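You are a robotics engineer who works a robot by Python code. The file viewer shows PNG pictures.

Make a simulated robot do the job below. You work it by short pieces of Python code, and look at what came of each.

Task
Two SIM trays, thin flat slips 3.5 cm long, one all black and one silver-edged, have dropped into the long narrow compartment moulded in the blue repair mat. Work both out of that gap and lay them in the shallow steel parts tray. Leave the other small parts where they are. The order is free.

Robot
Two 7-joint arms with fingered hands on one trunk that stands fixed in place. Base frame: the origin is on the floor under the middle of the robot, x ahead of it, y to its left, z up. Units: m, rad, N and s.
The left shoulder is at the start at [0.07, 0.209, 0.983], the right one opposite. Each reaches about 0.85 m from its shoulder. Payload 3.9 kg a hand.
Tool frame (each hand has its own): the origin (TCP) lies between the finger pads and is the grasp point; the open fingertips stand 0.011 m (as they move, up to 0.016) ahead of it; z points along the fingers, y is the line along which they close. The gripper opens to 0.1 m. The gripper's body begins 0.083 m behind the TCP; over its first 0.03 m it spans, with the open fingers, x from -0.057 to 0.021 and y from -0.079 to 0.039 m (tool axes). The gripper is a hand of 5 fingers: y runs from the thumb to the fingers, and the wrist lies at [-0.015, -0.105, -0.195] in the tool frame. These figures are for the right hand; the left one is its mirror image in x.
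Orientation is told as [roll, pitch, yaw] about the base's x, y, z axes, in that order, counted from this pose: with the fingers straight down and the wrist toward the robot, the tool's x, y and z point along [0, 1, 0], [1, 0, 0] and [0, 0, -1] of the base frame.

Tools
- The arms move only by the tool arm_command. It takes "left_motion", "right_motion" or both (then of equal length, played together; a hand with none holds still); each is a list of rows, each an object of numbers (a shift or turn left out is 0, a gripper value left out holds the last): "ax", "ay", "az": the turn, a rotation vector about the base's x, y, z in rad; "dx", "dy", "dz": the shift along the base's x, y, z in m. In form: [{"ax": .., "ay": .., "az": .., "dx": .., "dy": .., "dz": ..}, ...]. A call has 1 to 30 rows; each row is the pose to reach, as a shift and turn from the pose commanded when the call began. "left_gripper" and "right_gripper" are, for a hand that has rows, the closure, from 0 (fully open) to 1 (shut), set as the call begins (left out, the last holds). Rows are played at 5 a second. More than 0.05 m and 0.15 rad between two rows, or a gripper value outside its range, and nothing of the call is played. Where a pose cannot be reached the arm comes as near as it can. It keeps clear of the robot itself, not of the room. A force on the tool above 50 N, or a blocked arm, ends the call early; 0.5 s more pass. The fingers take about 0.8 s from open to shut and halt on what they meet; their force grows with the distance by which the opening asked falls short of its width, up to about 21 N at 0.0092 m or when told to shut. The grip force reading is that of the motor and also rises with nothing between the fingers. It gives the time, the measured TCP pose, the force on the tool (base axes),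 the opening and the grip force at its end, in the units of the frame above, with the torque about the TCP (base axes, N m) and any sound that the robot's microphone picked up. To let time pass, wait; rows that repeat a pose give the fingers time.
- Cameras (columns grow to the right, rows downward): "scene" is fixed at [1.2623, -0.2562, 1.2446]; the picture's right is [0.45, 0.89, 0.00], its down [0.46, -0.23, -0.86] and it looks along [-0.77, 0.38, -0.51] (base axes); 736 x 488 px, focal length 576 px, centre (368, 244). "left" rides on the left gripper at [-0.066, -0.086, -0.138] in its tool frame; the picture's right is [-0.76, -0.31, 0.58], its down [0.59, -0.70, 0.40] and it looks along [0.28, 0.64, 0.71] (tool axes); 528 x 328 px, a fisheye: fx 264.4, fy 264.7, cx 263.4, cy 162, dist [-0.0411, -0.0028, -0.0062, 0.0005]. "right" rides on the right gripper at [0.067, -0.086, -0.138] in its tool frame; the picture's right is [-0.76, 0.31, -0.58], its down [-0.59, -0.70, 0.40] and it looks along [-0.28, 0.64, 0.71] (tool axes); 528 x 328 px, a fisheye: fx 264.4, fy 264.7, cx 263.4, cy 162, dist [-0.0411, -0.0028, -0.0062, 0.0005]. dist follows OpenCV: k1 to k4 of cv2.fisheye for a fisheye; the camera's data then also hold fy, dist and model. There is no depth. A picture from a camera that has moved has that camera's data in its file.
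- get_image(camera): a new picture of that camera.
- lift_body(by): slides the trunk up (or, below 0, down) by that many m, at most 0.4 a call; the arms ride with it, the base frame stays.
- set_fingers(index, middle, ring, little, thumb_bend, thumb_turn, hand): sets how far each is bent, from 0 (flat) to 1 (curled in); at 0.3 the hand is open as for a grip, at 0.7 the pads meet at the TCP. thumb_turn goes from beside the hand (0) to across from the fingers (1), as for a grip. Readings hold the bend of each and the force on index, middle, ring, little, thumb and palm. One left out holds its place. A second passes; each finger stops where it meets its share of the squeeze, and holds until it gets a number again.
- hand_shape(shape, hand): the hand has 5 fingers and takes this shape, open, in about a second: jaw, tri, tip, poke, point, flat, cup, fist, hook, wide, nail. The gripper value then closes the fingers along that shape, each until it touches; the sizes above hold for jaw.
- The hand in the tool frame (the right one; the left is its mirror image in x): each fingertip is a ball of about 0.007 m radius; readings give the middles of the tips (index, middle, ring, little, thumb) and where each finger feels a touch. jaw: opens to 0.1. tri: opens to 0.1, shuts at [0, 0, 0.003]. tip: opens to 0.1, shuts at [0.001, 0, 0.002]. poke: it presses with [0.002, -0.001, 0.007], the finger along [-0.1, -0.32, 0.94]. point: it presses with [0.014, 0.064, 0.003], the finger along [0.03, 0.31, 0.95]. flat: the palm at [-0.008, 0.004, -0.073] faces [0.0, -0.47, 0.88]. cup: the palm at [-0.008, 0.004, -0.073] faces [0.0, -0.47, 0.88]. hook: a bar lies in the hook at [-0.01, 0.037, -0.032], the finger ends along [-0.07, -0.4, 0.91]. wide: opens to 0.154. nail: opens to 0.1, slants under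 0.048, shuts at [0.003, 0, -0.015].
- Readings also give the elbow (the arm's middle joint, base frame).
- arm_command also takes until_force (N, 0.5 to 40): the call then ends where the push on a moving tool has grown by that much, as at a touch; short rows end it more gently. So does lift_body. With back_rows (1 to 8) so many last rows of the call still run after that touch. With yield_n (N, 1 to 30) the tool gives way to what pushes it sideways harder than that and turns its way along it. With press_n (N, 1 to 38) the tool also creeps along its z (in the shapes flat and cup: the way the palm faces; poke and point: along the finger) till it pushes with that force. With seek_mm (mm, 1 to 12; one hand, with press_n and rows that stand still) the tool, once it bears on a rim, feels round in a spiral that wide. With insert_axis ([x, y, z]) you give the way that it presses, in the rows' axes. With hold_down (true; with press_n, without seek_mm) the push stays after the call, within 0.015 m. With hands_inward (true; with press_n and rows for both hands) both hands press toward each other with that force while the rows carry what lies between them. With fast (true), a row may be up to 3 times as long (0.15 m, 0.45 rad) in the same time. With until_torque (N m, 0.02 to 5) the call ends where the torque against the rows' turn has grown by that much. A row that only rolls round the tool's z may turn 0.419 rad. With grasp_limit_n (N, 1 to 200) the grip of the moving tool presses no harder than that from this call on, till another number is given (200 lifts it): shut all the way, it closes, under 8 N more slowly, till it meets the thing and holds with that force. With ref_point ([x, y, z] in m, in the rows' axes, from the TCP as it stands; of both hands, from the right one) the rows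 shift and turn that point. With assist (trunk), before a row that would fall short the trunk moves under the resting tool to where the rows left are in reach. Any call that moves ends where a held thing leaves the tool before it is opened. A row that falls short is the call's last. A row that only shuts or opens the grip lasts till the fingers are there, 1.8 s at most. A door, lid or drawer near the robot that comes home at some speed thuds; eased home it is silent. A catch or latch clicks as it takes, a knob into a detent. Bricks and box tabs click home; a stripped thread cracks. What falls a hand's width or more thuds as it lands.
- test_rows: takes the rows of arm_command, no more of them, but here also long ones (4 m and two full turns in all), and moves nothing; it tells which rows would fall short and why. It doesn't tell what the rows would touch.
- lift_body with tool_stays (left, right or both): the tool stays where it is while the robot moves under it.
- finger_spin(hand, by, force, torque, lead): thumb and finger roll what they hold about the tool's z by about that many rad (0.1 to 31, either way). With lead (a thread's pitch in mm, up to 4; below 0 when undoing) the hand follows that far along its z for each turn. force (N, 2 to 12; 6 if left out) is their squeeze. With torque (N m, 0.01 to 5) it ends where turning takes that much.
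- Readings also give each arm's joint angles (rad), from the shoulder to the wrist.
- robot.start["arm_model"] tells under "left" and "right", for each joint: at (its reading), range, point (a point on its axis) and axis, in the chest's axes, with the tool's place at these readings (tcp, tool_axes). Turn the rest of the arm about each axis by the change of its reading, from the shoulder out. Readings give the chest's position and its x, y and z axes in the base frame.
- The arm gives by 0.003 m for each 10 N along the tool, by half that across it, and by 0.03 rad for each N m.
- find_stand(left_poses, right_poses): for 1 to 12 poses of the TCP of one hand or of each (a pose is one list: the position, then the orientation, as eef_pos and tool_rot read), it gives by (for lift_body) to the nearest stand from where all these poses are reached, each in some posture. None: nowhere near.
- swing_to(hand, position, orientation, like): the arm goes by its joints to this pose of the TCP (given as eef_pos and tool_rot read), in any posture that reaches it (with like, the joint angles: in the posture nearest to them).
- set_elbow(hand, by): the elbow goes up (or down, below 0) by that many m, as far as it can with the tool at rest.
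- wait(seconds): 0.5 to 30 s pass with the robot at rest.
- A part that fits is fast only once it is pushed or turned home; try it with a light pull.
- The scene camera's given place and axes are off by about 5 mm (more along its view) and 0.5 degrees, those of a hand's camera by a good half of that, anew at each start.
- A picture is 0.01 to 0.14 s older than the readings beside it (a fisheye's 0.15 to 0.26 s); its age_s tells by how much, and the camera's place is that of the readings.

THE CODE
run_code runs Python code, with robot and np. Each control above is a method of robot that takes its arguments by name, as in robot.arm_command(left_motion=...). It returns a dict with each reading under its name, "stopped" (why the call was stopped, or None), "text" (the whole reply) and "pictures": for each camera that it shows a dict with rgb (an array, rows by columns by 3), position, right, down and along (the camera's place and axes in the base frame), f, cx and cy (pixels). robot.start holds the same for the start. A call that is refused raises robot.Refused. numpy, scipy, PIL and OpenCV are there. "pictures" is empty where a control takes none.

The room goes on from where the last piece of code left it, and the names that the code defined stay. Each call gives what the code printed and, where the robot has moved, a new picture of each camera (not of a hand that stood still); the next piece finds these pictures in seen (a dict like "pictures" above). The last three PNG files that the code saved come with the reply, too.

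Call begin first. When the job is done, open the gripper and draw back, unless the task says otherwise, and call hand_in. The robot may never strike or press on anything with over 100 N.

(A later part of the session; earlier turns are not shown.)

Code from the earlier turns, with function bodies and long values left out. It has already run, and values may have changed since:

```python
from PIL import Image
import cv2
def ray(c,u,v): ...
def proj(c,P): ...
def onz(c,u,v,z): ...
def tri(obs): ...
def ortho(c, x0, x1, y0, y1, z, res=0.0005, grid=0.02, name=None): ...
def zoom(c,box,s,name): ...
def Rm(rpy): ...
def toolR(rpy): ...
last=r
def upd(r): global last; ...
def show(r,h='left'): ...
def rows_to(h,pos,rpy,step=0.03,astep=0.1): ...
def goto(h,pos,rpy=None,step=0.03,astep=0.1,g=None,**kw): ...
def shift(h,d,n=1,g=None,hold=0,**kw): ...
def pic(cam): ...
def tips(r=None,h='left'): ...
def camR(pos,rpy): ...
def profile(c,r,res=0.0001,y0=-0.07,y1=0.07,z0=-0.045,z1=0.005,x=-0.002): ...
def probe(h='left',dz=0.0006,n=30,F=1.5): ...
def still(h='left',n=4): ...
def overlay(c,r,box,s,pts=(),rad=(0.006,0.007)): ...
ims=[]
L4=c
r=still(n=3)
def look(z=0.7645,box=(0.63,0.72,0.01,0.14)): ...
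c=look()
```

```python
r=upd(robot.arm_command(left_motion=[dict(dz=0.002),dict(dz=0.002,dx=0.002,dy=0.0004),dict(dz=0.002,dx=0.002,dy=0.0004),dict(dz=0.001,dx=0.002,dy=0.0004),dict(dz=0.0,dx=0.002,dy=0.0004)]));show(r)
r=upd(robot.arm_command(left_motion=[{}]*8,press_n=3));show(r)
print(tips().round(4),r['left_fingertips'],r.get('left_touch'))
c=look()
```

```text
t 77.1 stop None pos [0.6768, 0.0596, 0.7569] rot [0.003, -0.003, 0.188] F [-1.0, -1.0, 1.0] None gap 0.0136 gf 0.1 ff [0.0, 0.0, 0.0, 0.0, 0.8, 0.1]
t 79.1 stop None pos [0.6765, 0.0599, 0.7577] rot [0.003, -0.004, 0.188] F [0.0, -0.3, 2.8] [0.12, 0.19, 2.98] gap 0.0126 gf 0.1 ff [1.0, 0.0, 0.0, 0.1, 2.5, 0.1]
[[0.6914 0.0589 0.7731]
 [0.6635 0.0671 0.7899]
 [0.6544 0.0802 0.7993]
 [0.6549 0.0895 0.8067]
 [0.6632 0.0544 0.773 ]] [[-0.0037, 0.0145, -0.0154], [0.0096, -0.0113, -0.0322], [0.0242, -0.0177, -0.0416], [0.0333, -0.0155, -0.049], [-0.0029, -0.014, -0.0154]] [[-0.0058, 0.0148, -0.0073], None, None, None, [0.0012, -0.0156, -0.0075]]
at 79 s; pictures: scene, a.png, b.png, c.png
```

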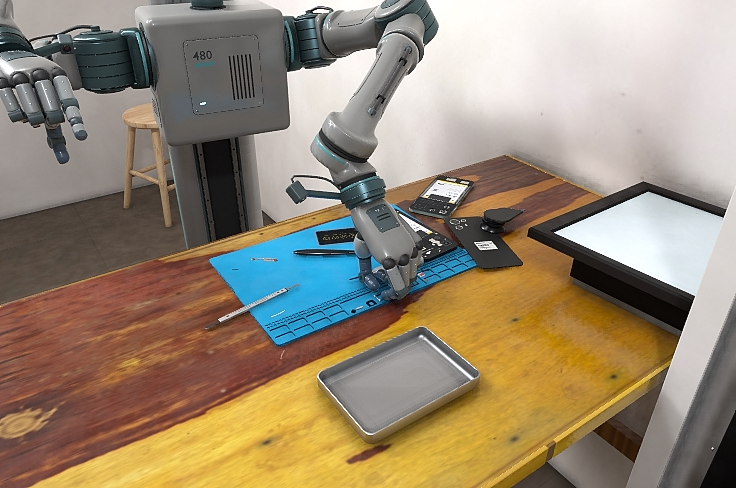

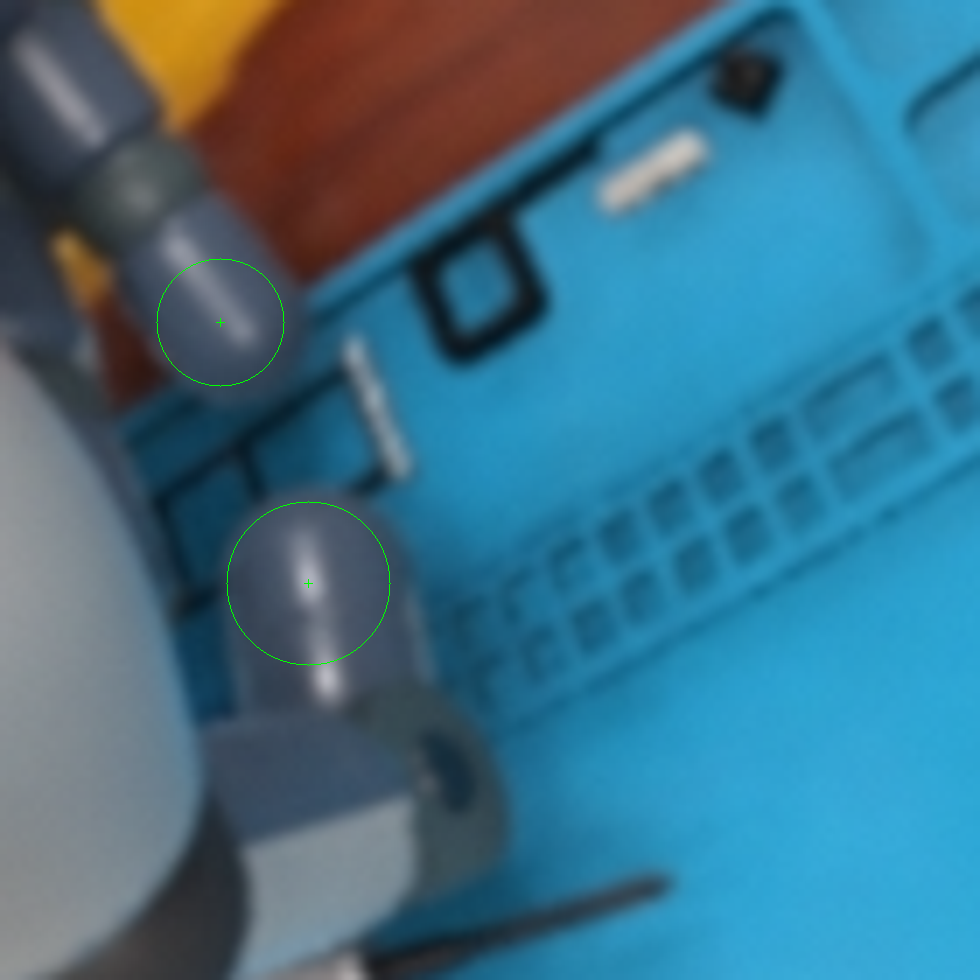

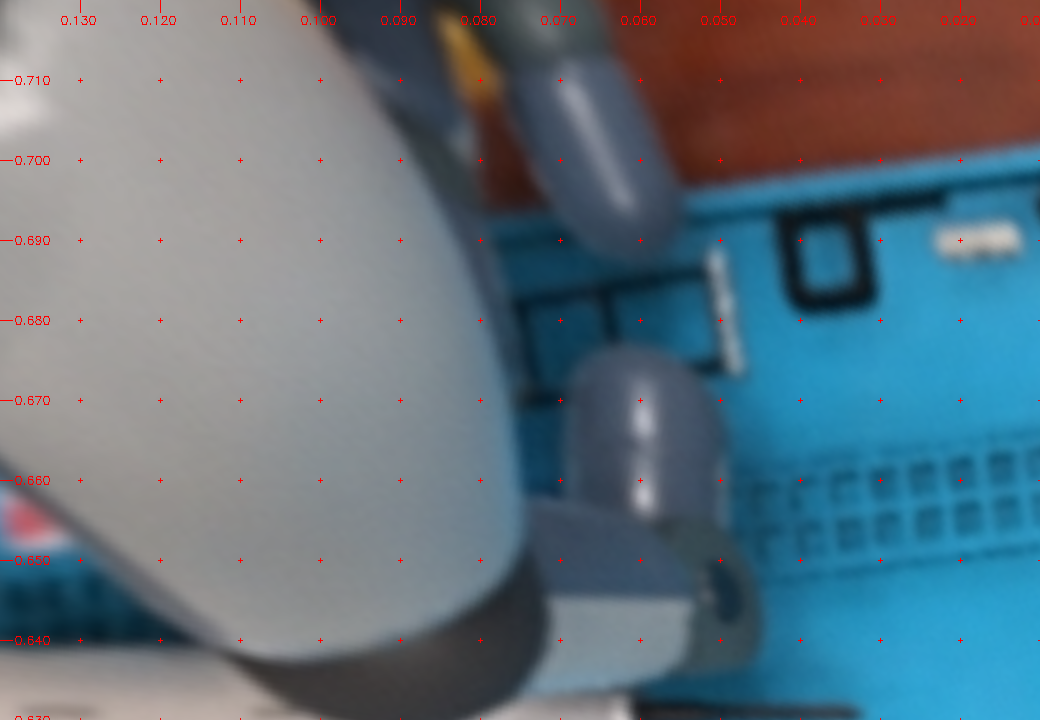

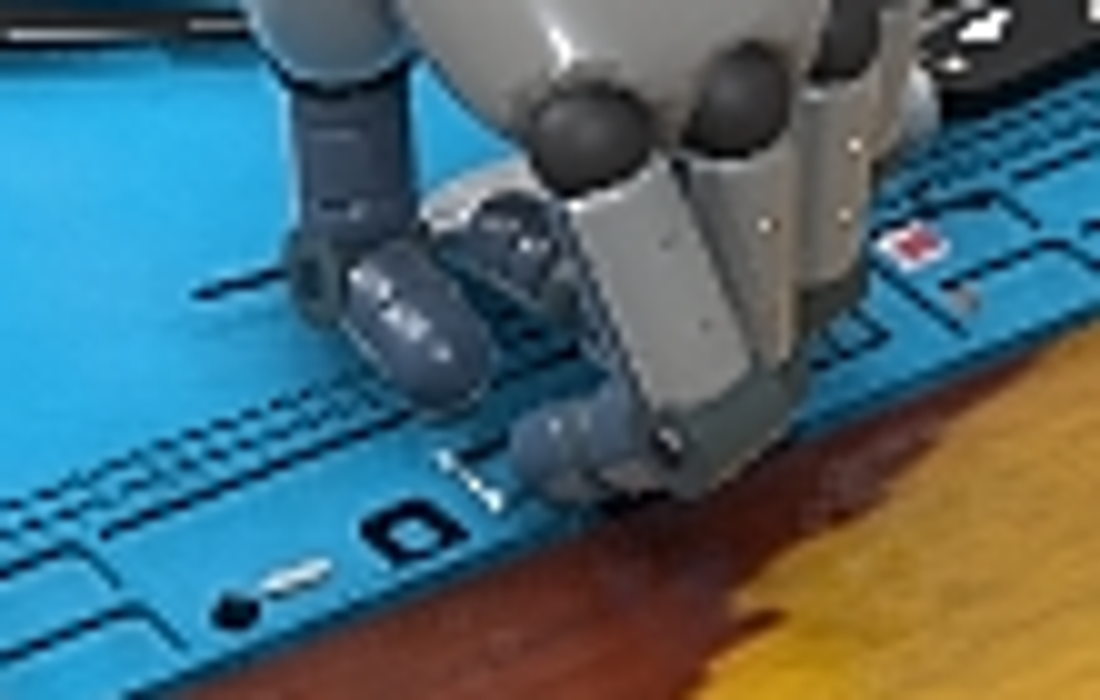

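```python
r=upd(robot.arm_command(left_motion=[{}]*10,press_n=3,left_gripper=0.908,grasp_limit_n=5));show(r)
print(tips().round(4),r['left_fingertips'],r.get('left_touch'))
c=look()
```

```text
t 80.1 stop stopped in row 3 (left hand): the held thing left the tool; the commanded pose is now the measured one pos [0.6758, 0.0591, 0.7556] rot [0.003, -0.003, 0.188] F [0.6, -0.6, 1.3] [-0.51, 0.38, 2.43] gap 0.0102 gf 0.0 ff [0.1, 0.0, 0.0, 0.0, 1.7, 0.0]
[[0.6886 0.0581 0.7706]
 [0.6624 0.0646 0.7887]
 [0.6554 0.079  0.796 ]
 [0.6544 0.0887 0.8048]
 [0.6639 0.0545 0.7712]] [[-0.0033, 0.0124, -0.015], [0.008, -0.012, -0.0331], [0.0235, -0.0162, -0.0404], [0.0332, -0.0153, -0.0491], [-0.0022, -0.0125, -0.0156]] [None, None, None, None, [-0.0021, -0.0143, -0.008]]
at 80 s; pictures: scene, a.png, b.png, c.png
```

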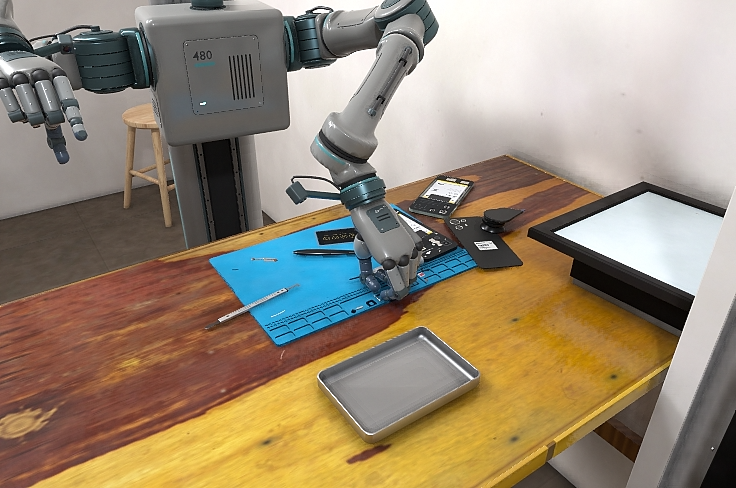

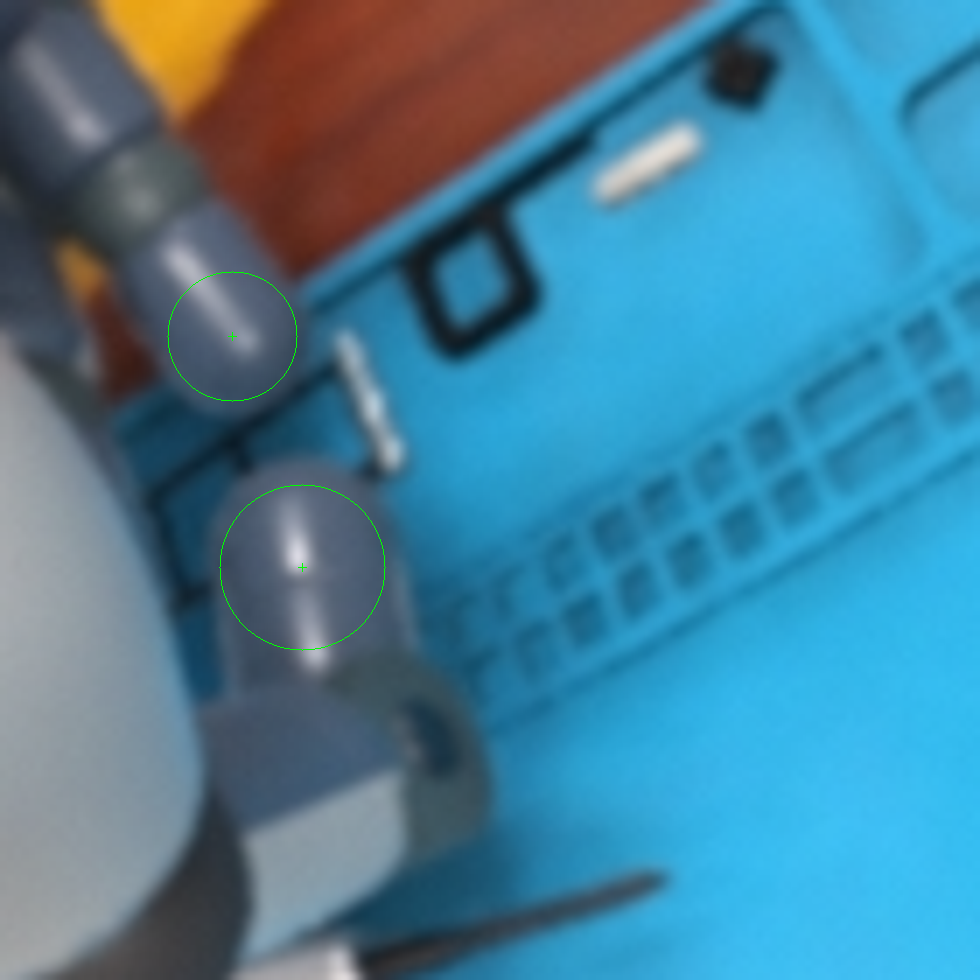

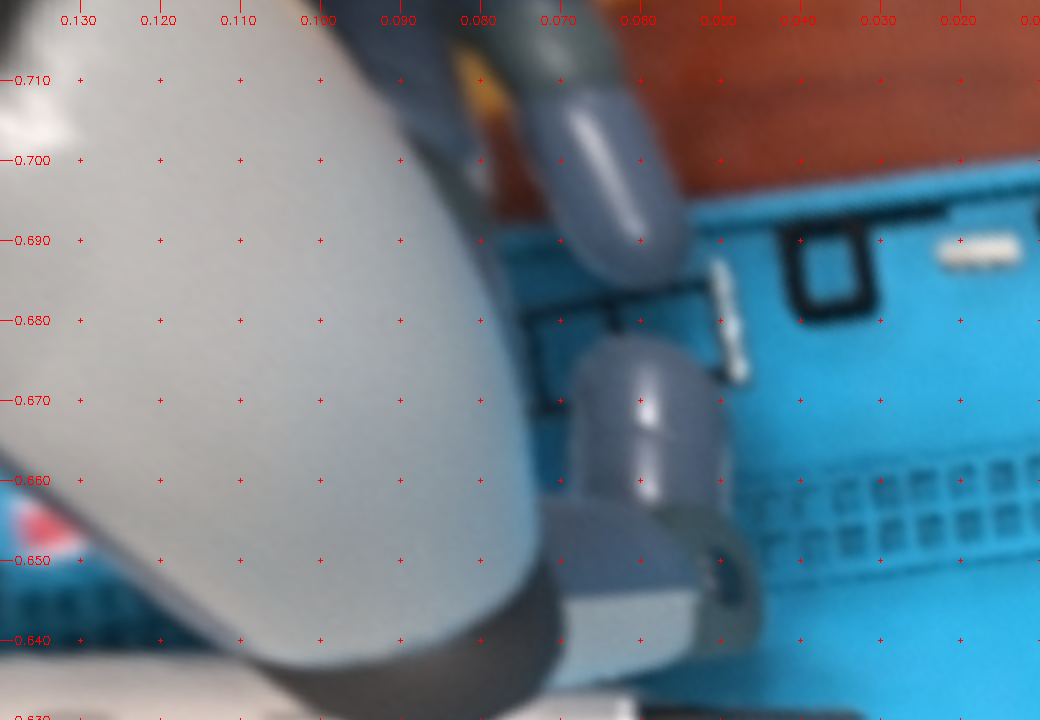

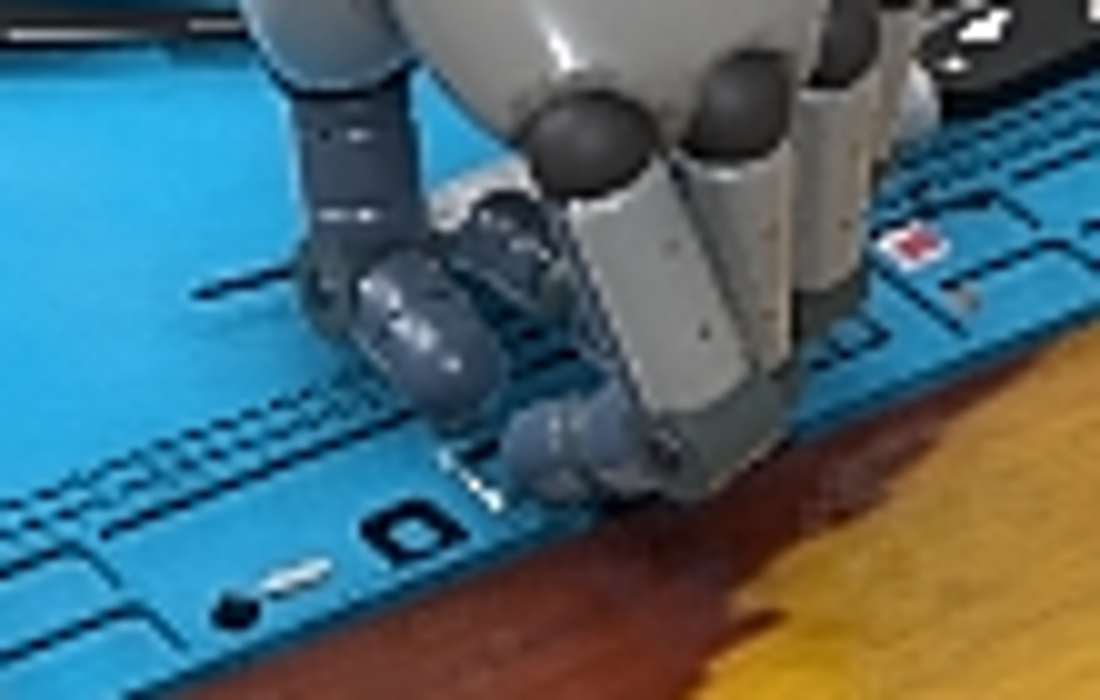

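```python
r=upd(robot.arm_command(left_motion=[{}]*8,press_n=3.5));show(r)
print(tips().round(4),r['left_fingertips'],r.get('left_touch'))
c=look()
```

```text
t 81.8 stop None pos [0.6762, 0.059, 0.7559] rot [0.001, -0.003, 0.188] F [1.4, 0.1, 3.7] [1.11, 0.21, 3.32] gap 0.0105 gf 0.0 ff [0.1, 0.0, 0.1, 0.0, 4.0, 0.0]
[[0.689  0.0581 0.7709]
 [0.6629 0.0643 0.788 ]
 [0.6558 0.079  0.7963]
 [0.6537 0.089  0.8046]
 [0.6639 0.0551 0.7706]] [[-0.0033, 0.0124, -0.015], [0.0077, -0.012, -0.0321], [0.0235, -0.0162, -0.0404], [0.0337, -0.0164, -0.0487], [-0.0015, -0.0128, -0.0147]] [None, None, None, None, [-0.0017, -0.017, -0.0074]]
at 82 s; pictures: scene, a.png, b.png, c.png
```

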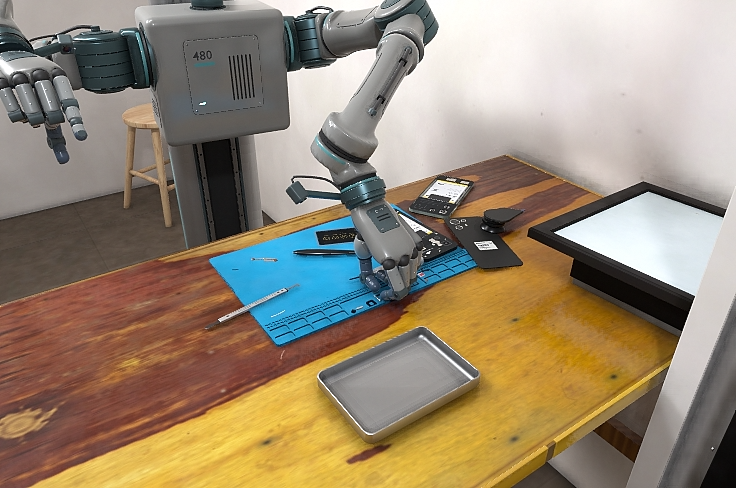

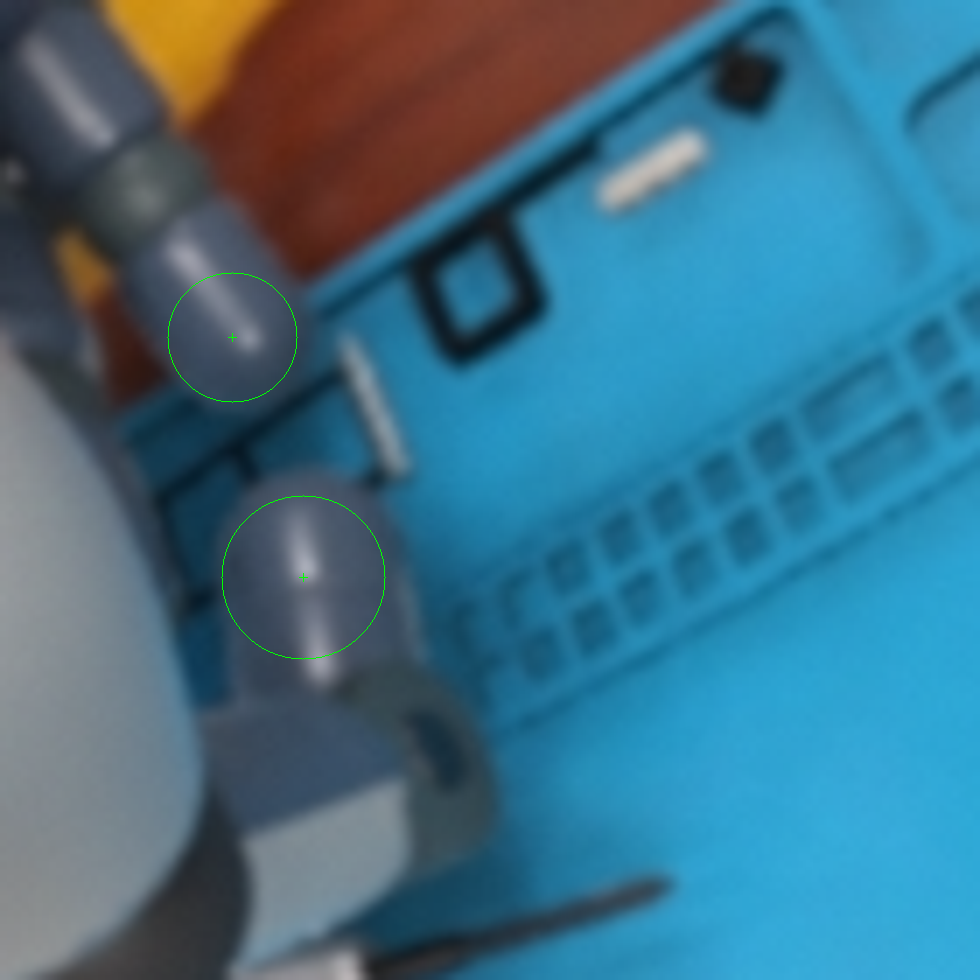

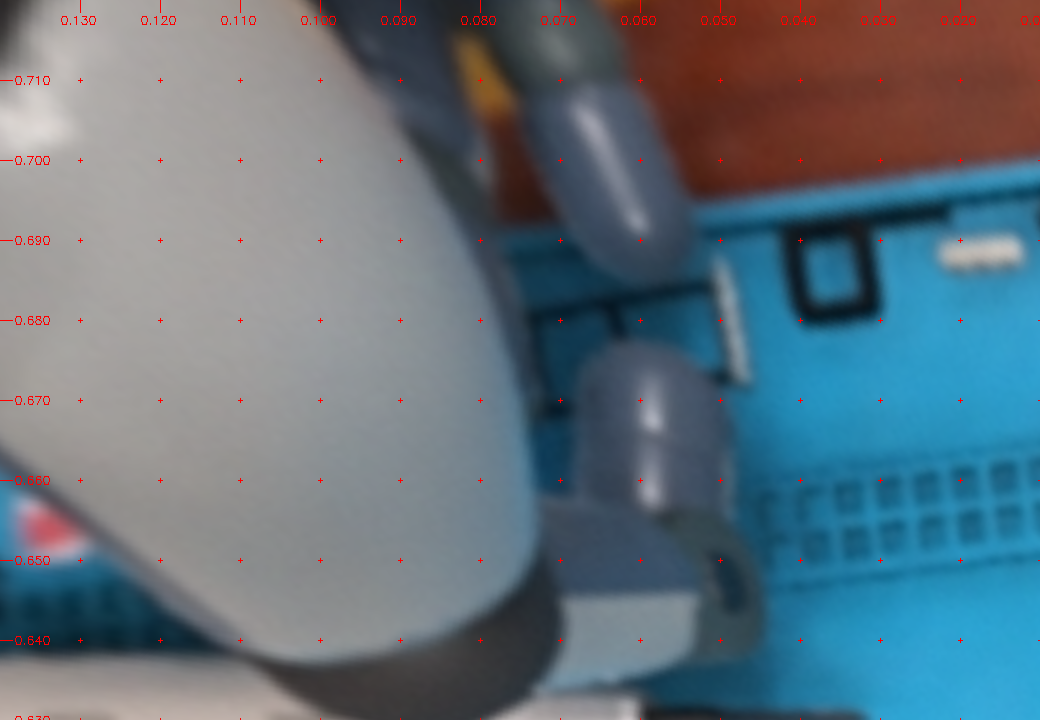

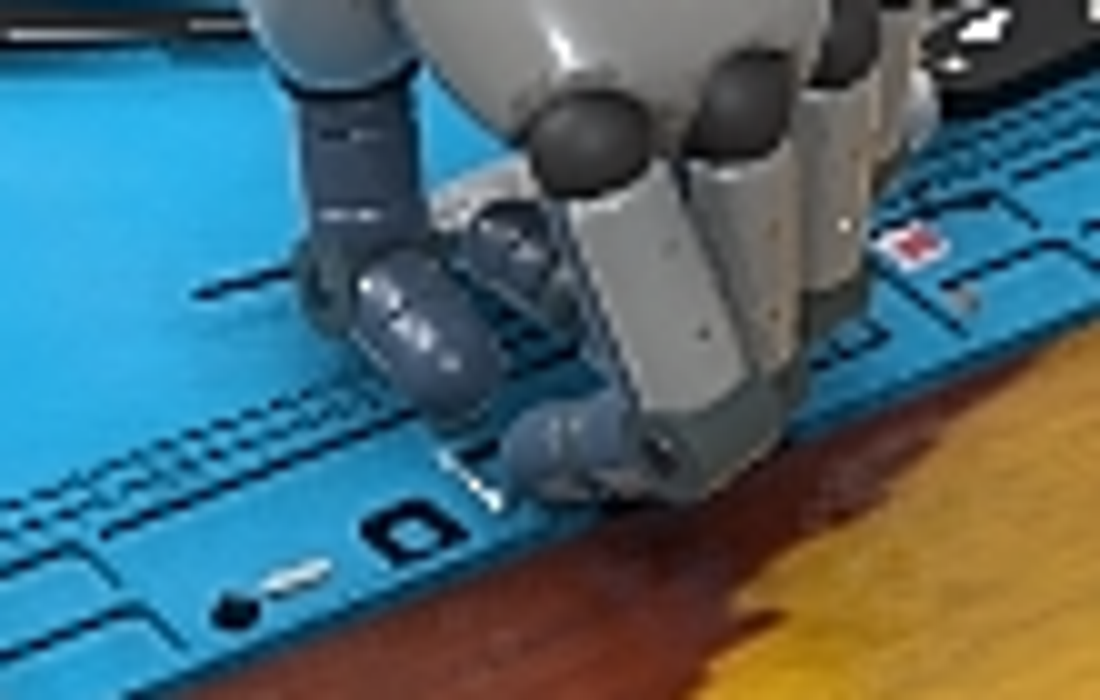

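```python
def tip_about(ang,ref_tool,n=5,press=3.0,hold=3):
    R=toolR(last['left_tool_rot']);ax=R[:,0];ref=R@np.array(ref_tool)
    rows=[dict(ax=ax[0]*ang*t,ay=ax[1]*ang*t,az=ax[2]*ang*t) for t in list(np.arange(1,n+1)/n)+[1.]*hold]
    r=upd(robot.arm_command(left_motion=rows,ref_point=list(map(float,ref)),press_n=press));show(r)
    print(tips().round(4)[[0,4]],r['left_fingertips'][0],r['left_fingertips'][4],r.get('left_touch'));return r
r=tip_about(0.04,[-0.002,-0.016,-0.0075])
c=look()
```

```text
t 83.8 stop None pos [0.6742, 0.0606, 0.7566] rot [0.003, 0.036, 0.191] F [1.7, 0.2, 4.1] [0.31, 0.28, 3.15] gap 0.0089 gf 0.0 ff [2.5, 0.1, 0.0, 0.0, 1.1, 0.0]
[[0.6865 0.058  0.7716]
 [0.6631 0.0571 0.7723]] [-0.0048, 0.011, -0.0154] [-0.0013, -0.0121, -0.0153] [[-0.0077, 0.0154, -0.0091], None, None, None, [-0.0018, -0.0151, -0.0076]]
at 84 s; pictures: scene, a.png, b.png, c.png
```

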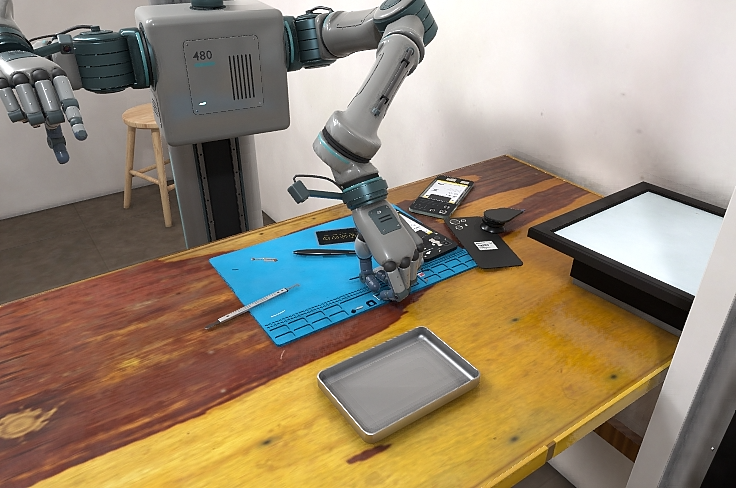

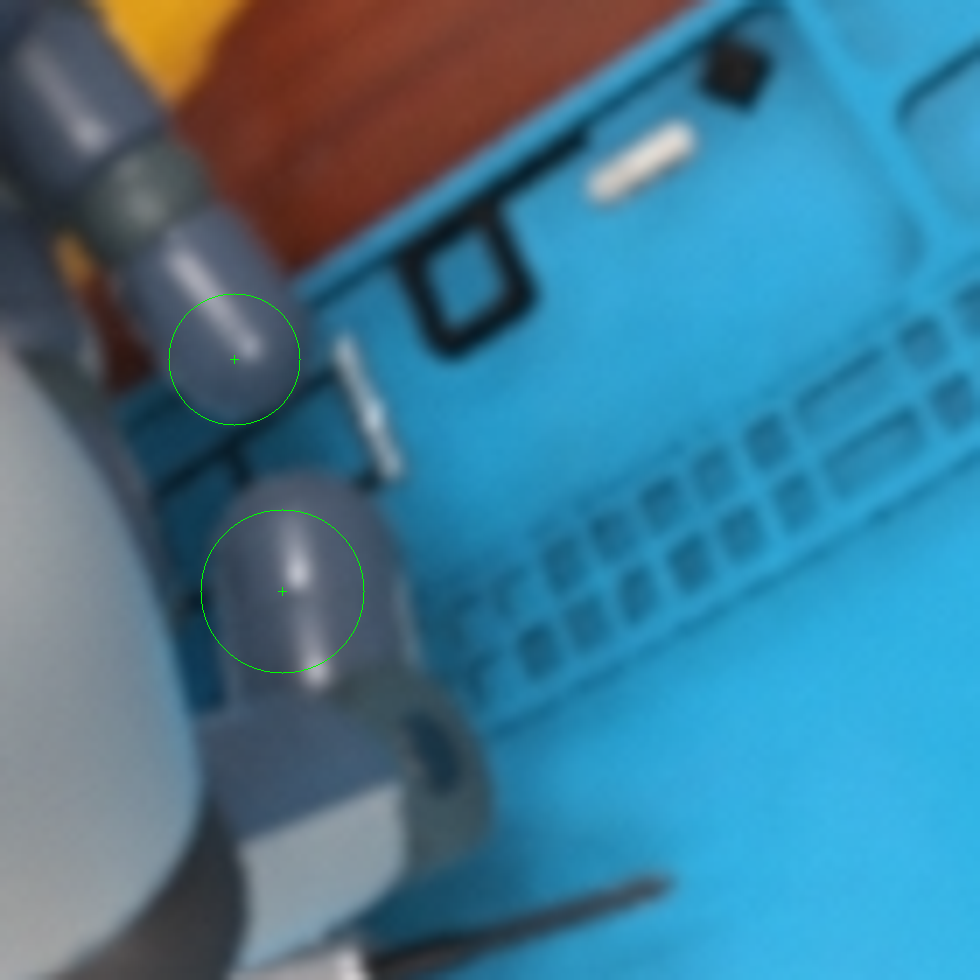

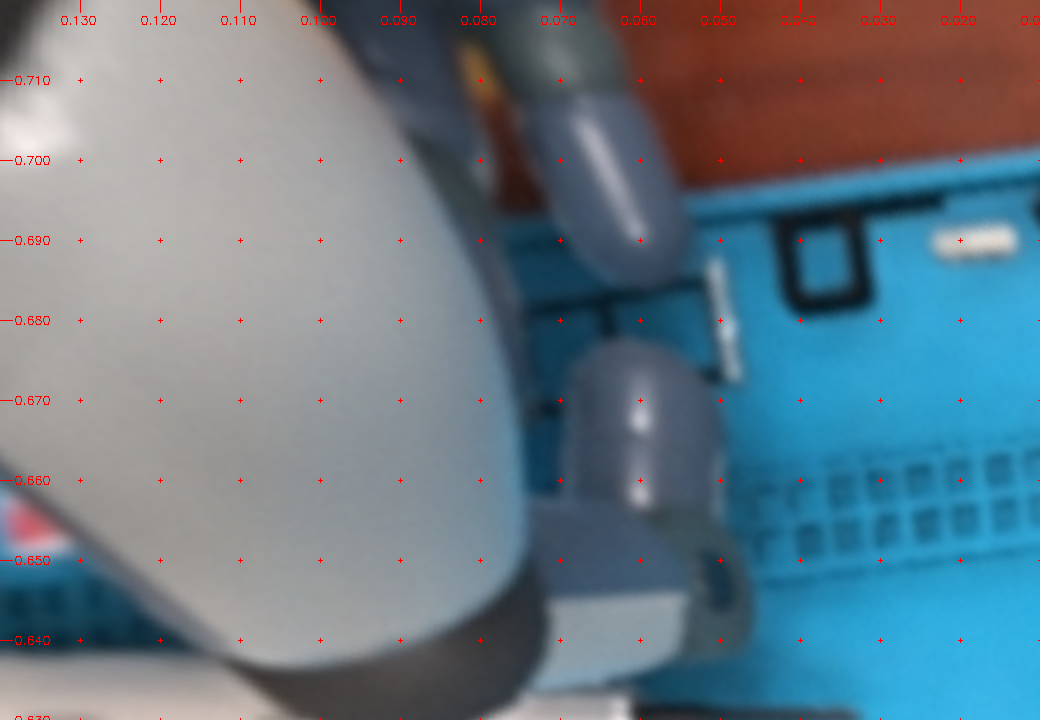

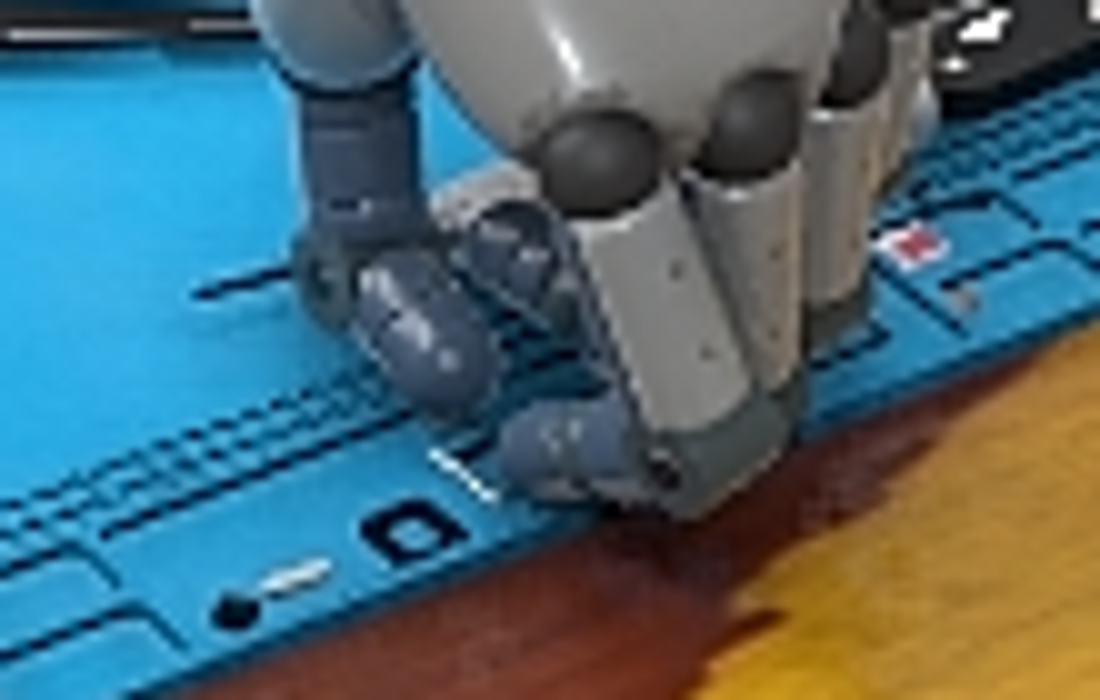

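```python
r=upd(robot.arm_command(left_motion=[{}]*10,press_n=3,left_gripper=1.0,grasp_limit_n=5));show(r)
print(tips().round(4)[[0,4]],r['left_fingertips'][0],r['left_fingertips'][4],r.get('left_touch'))
c=look()
```

```text
t 86.0 stop None pos [0.6745, 0.0604, 0.7538] rot [0.007, 0.038, 0.192] F [0.0, 0.0, 2.8] [0.45, -0.18, 2.16] gap 0.0001 gf 4.9 ff [0.0, 0.0, 0.1, 0.1, 0.0, 0.1]
[[0.6798 0.0563 0.7707]
 [0.6689 0.0577 0.771 ]] [-0.0049, 0.0038, -0.0171] [-0.0015, -0.0067, -0.017] None
at 86 s; pictures: scene, left, a.png, b.png, c.png
```

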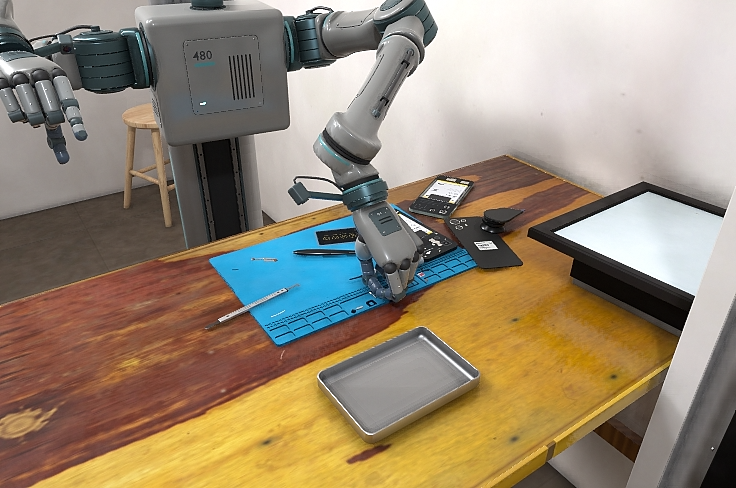

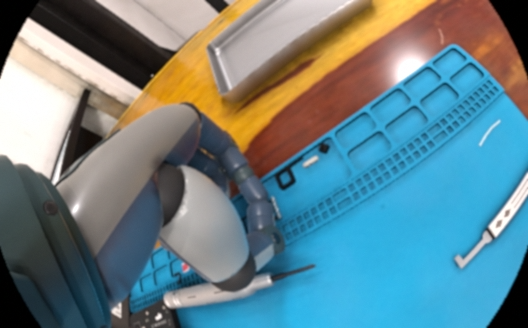

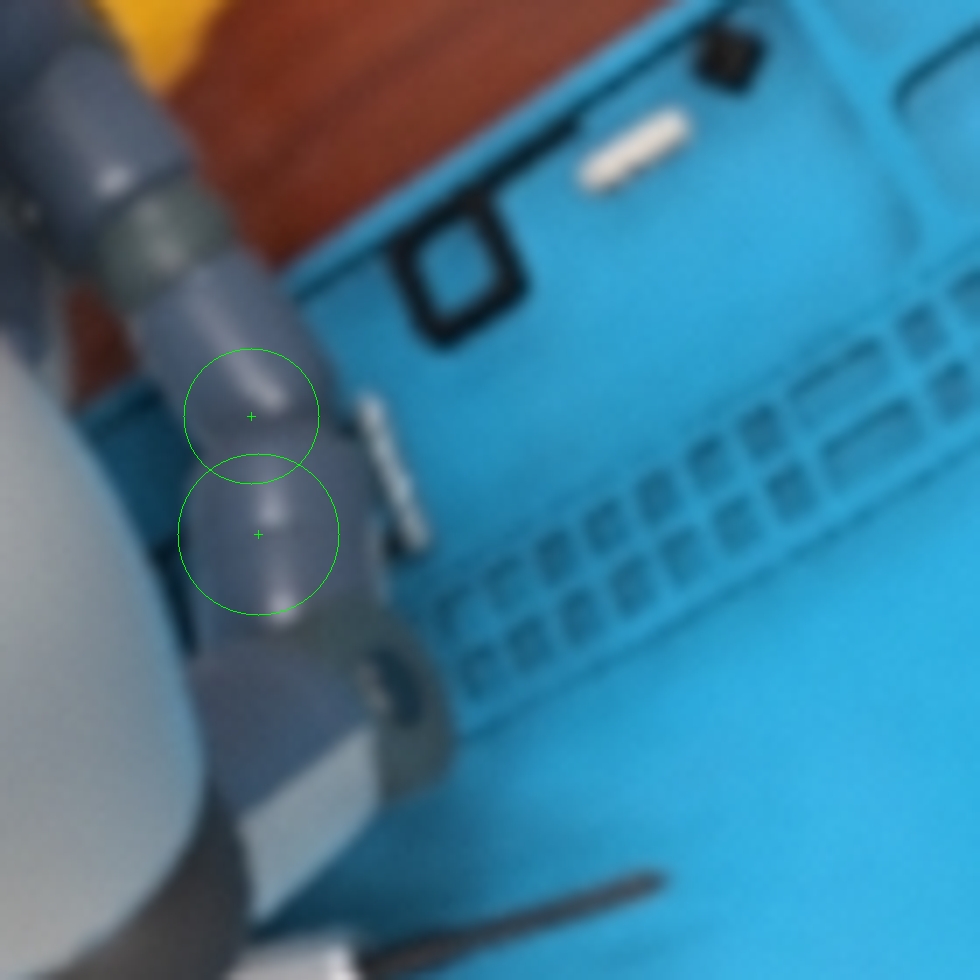

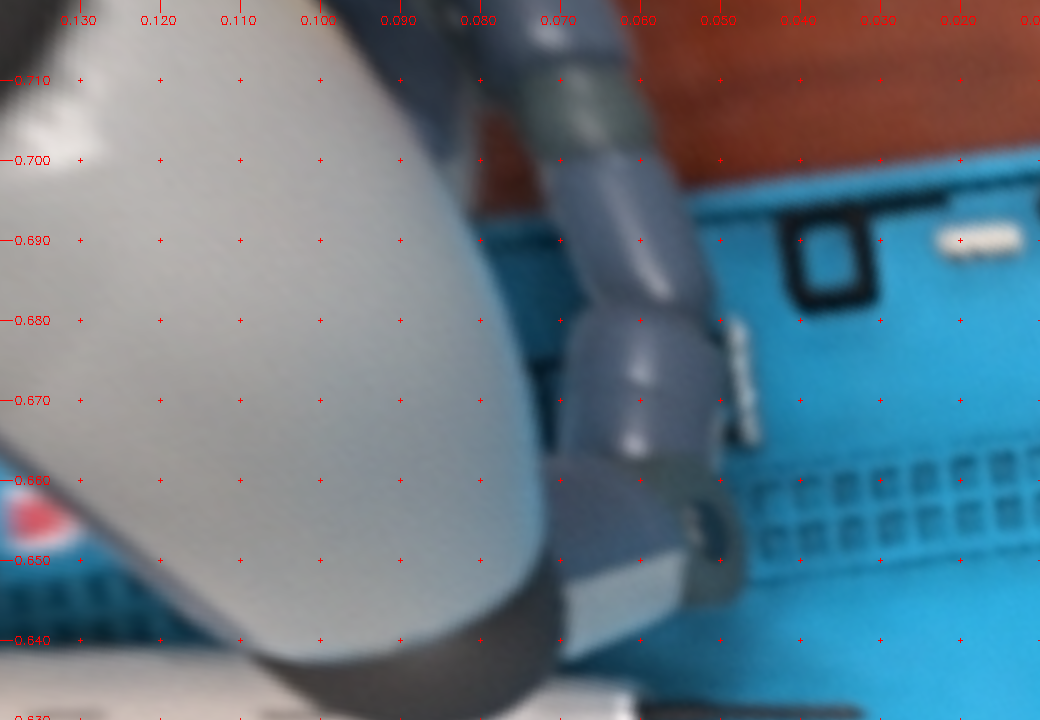

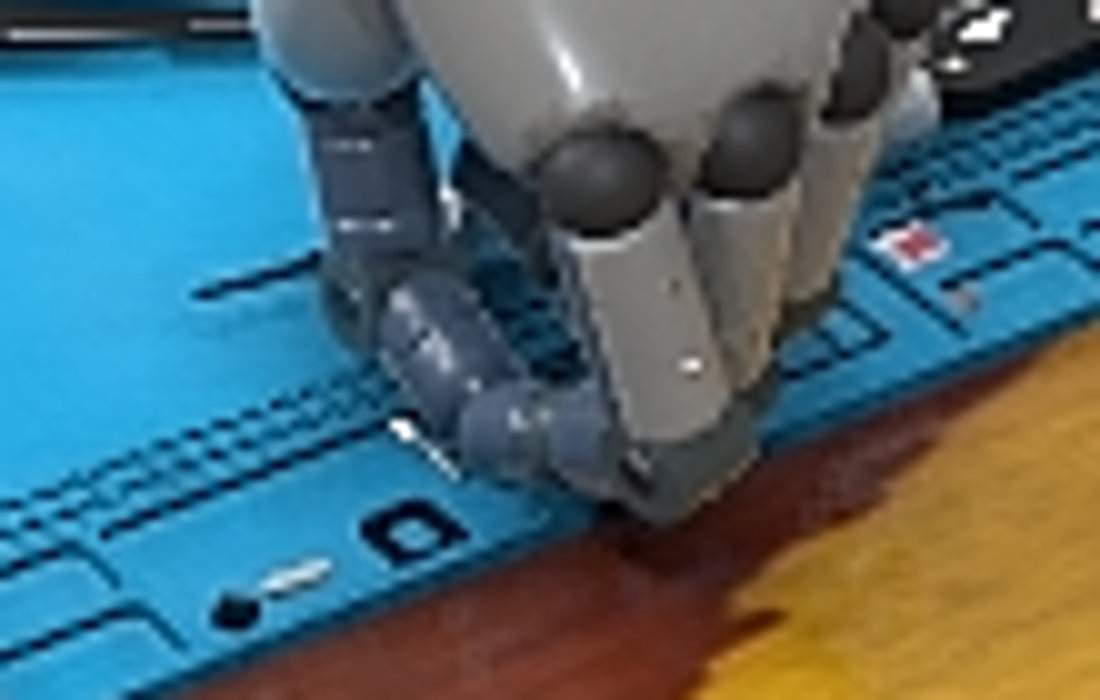

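```python
print(r['text'])
r=shift('left',[0,0,0.012],n=6,hold=2)
print(tips().round(4)[[0,4]],r['left_fingertips'][0],r['left_fingertips'][4],r.get('left_touch'))
c=look()
```

```text
time: 86.0
left_eef_pos: [0.6745, 0.0604, 0.7538]
left_tool_rot: [0.007, 0.038, 0.192]
left_contact_force: [0.0, 0.0, 2.8]
left_mean force: [0.45, -0.18, 2.16]
left_moment: [-0.01, 0.04, 0.0]
left_finger_gap: 0.0001
left_grip_force: 4.9
left_shape: nail
left_bend: [0.79, 1.0, 1.0, 1.0, 0.98, 1.0]
left_finger forces: [0.0, 0.0, 0.1, 0.1, 0.0, 0.1]
left_fingertips: [[-0.0049, 0.0038, -0.0171], [0.009, -0.0149, -0.0467], [0.0235, -0.0194, -0.0516], [0.0306, -0.0171, -0.0602], [-0.0015, -0.0067, -0.017]]
left_joint angles: [1.89, 0.319, 0.998, 1.323, 1.063, 1.148, -2.133]
left_elbow: [0.343, 0.2746, 1.0577]
right_eef_pos: [0.5004, -0.2807, 0.9829]
right_tool_rot: [-0.006, -0.5, 0.303]
right_contact_force: [0.3, -0.7, 0.1]
right_mean force: [-0.09, -0.14, 0.06]
right_moment: [-0.03, -0.03, 0.01]
right_finger_gap: 0.0996
right_grip_force: 0.1
right_shape: nail
right_bend: [0.3, 0.91, 0.93, 0.95, 0.29, 0.98]
right_finger forces: [0.0, 0.0, 0.1, 0.1, 0.1, 0.0]
right_fingertips: [[0.0011, 0.055, 0.0004], [-0.0091, -0.0121, -0.0319], [-0.024, -0.0157, -0.0396], [-0.0324, -0.0162, -0.0471], [0.0, -0.0581, 0.0032]]
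right_joint angles: [1.648, 1.751, 1.904, 2.281, 1.241, 0.922, -3.021]
right_elbow: [0.0454, -0.4968, 0.9902]
left joints allow a turn about the tool's z of: [0.524, -1.047]
trunk travel left (down, up): [-0.625, 0.215]
chest position: [-0.0006, 0.0017, 0.9827]
chest axes: [[1.0, 0.0, 0.0002], [0.0, 1.0, 0.0], [-0.0002, 0.0, 1.0]]
t 87.6 stop None pos [0.6754, 0.0597, 0.7635] rot [0.007, 0.038, 0.192] F [-0.3, -0.1, 0.5] [0.2, 0.17, 0.03] gap 0.0001 gf 5.3 ff [0.0, 0.1, 0.0, 0.1, 0.1, 0.0]
[[0.6807 0.0556 0.7804]
 [0.6694 0.0562 0.7799]] [-0.0049, 0.0038, -0.0171] [-0.0022, -0.0072, -0.0162] None
at 88 s; pictures: scene, left, a.png, b.png, c.png
```

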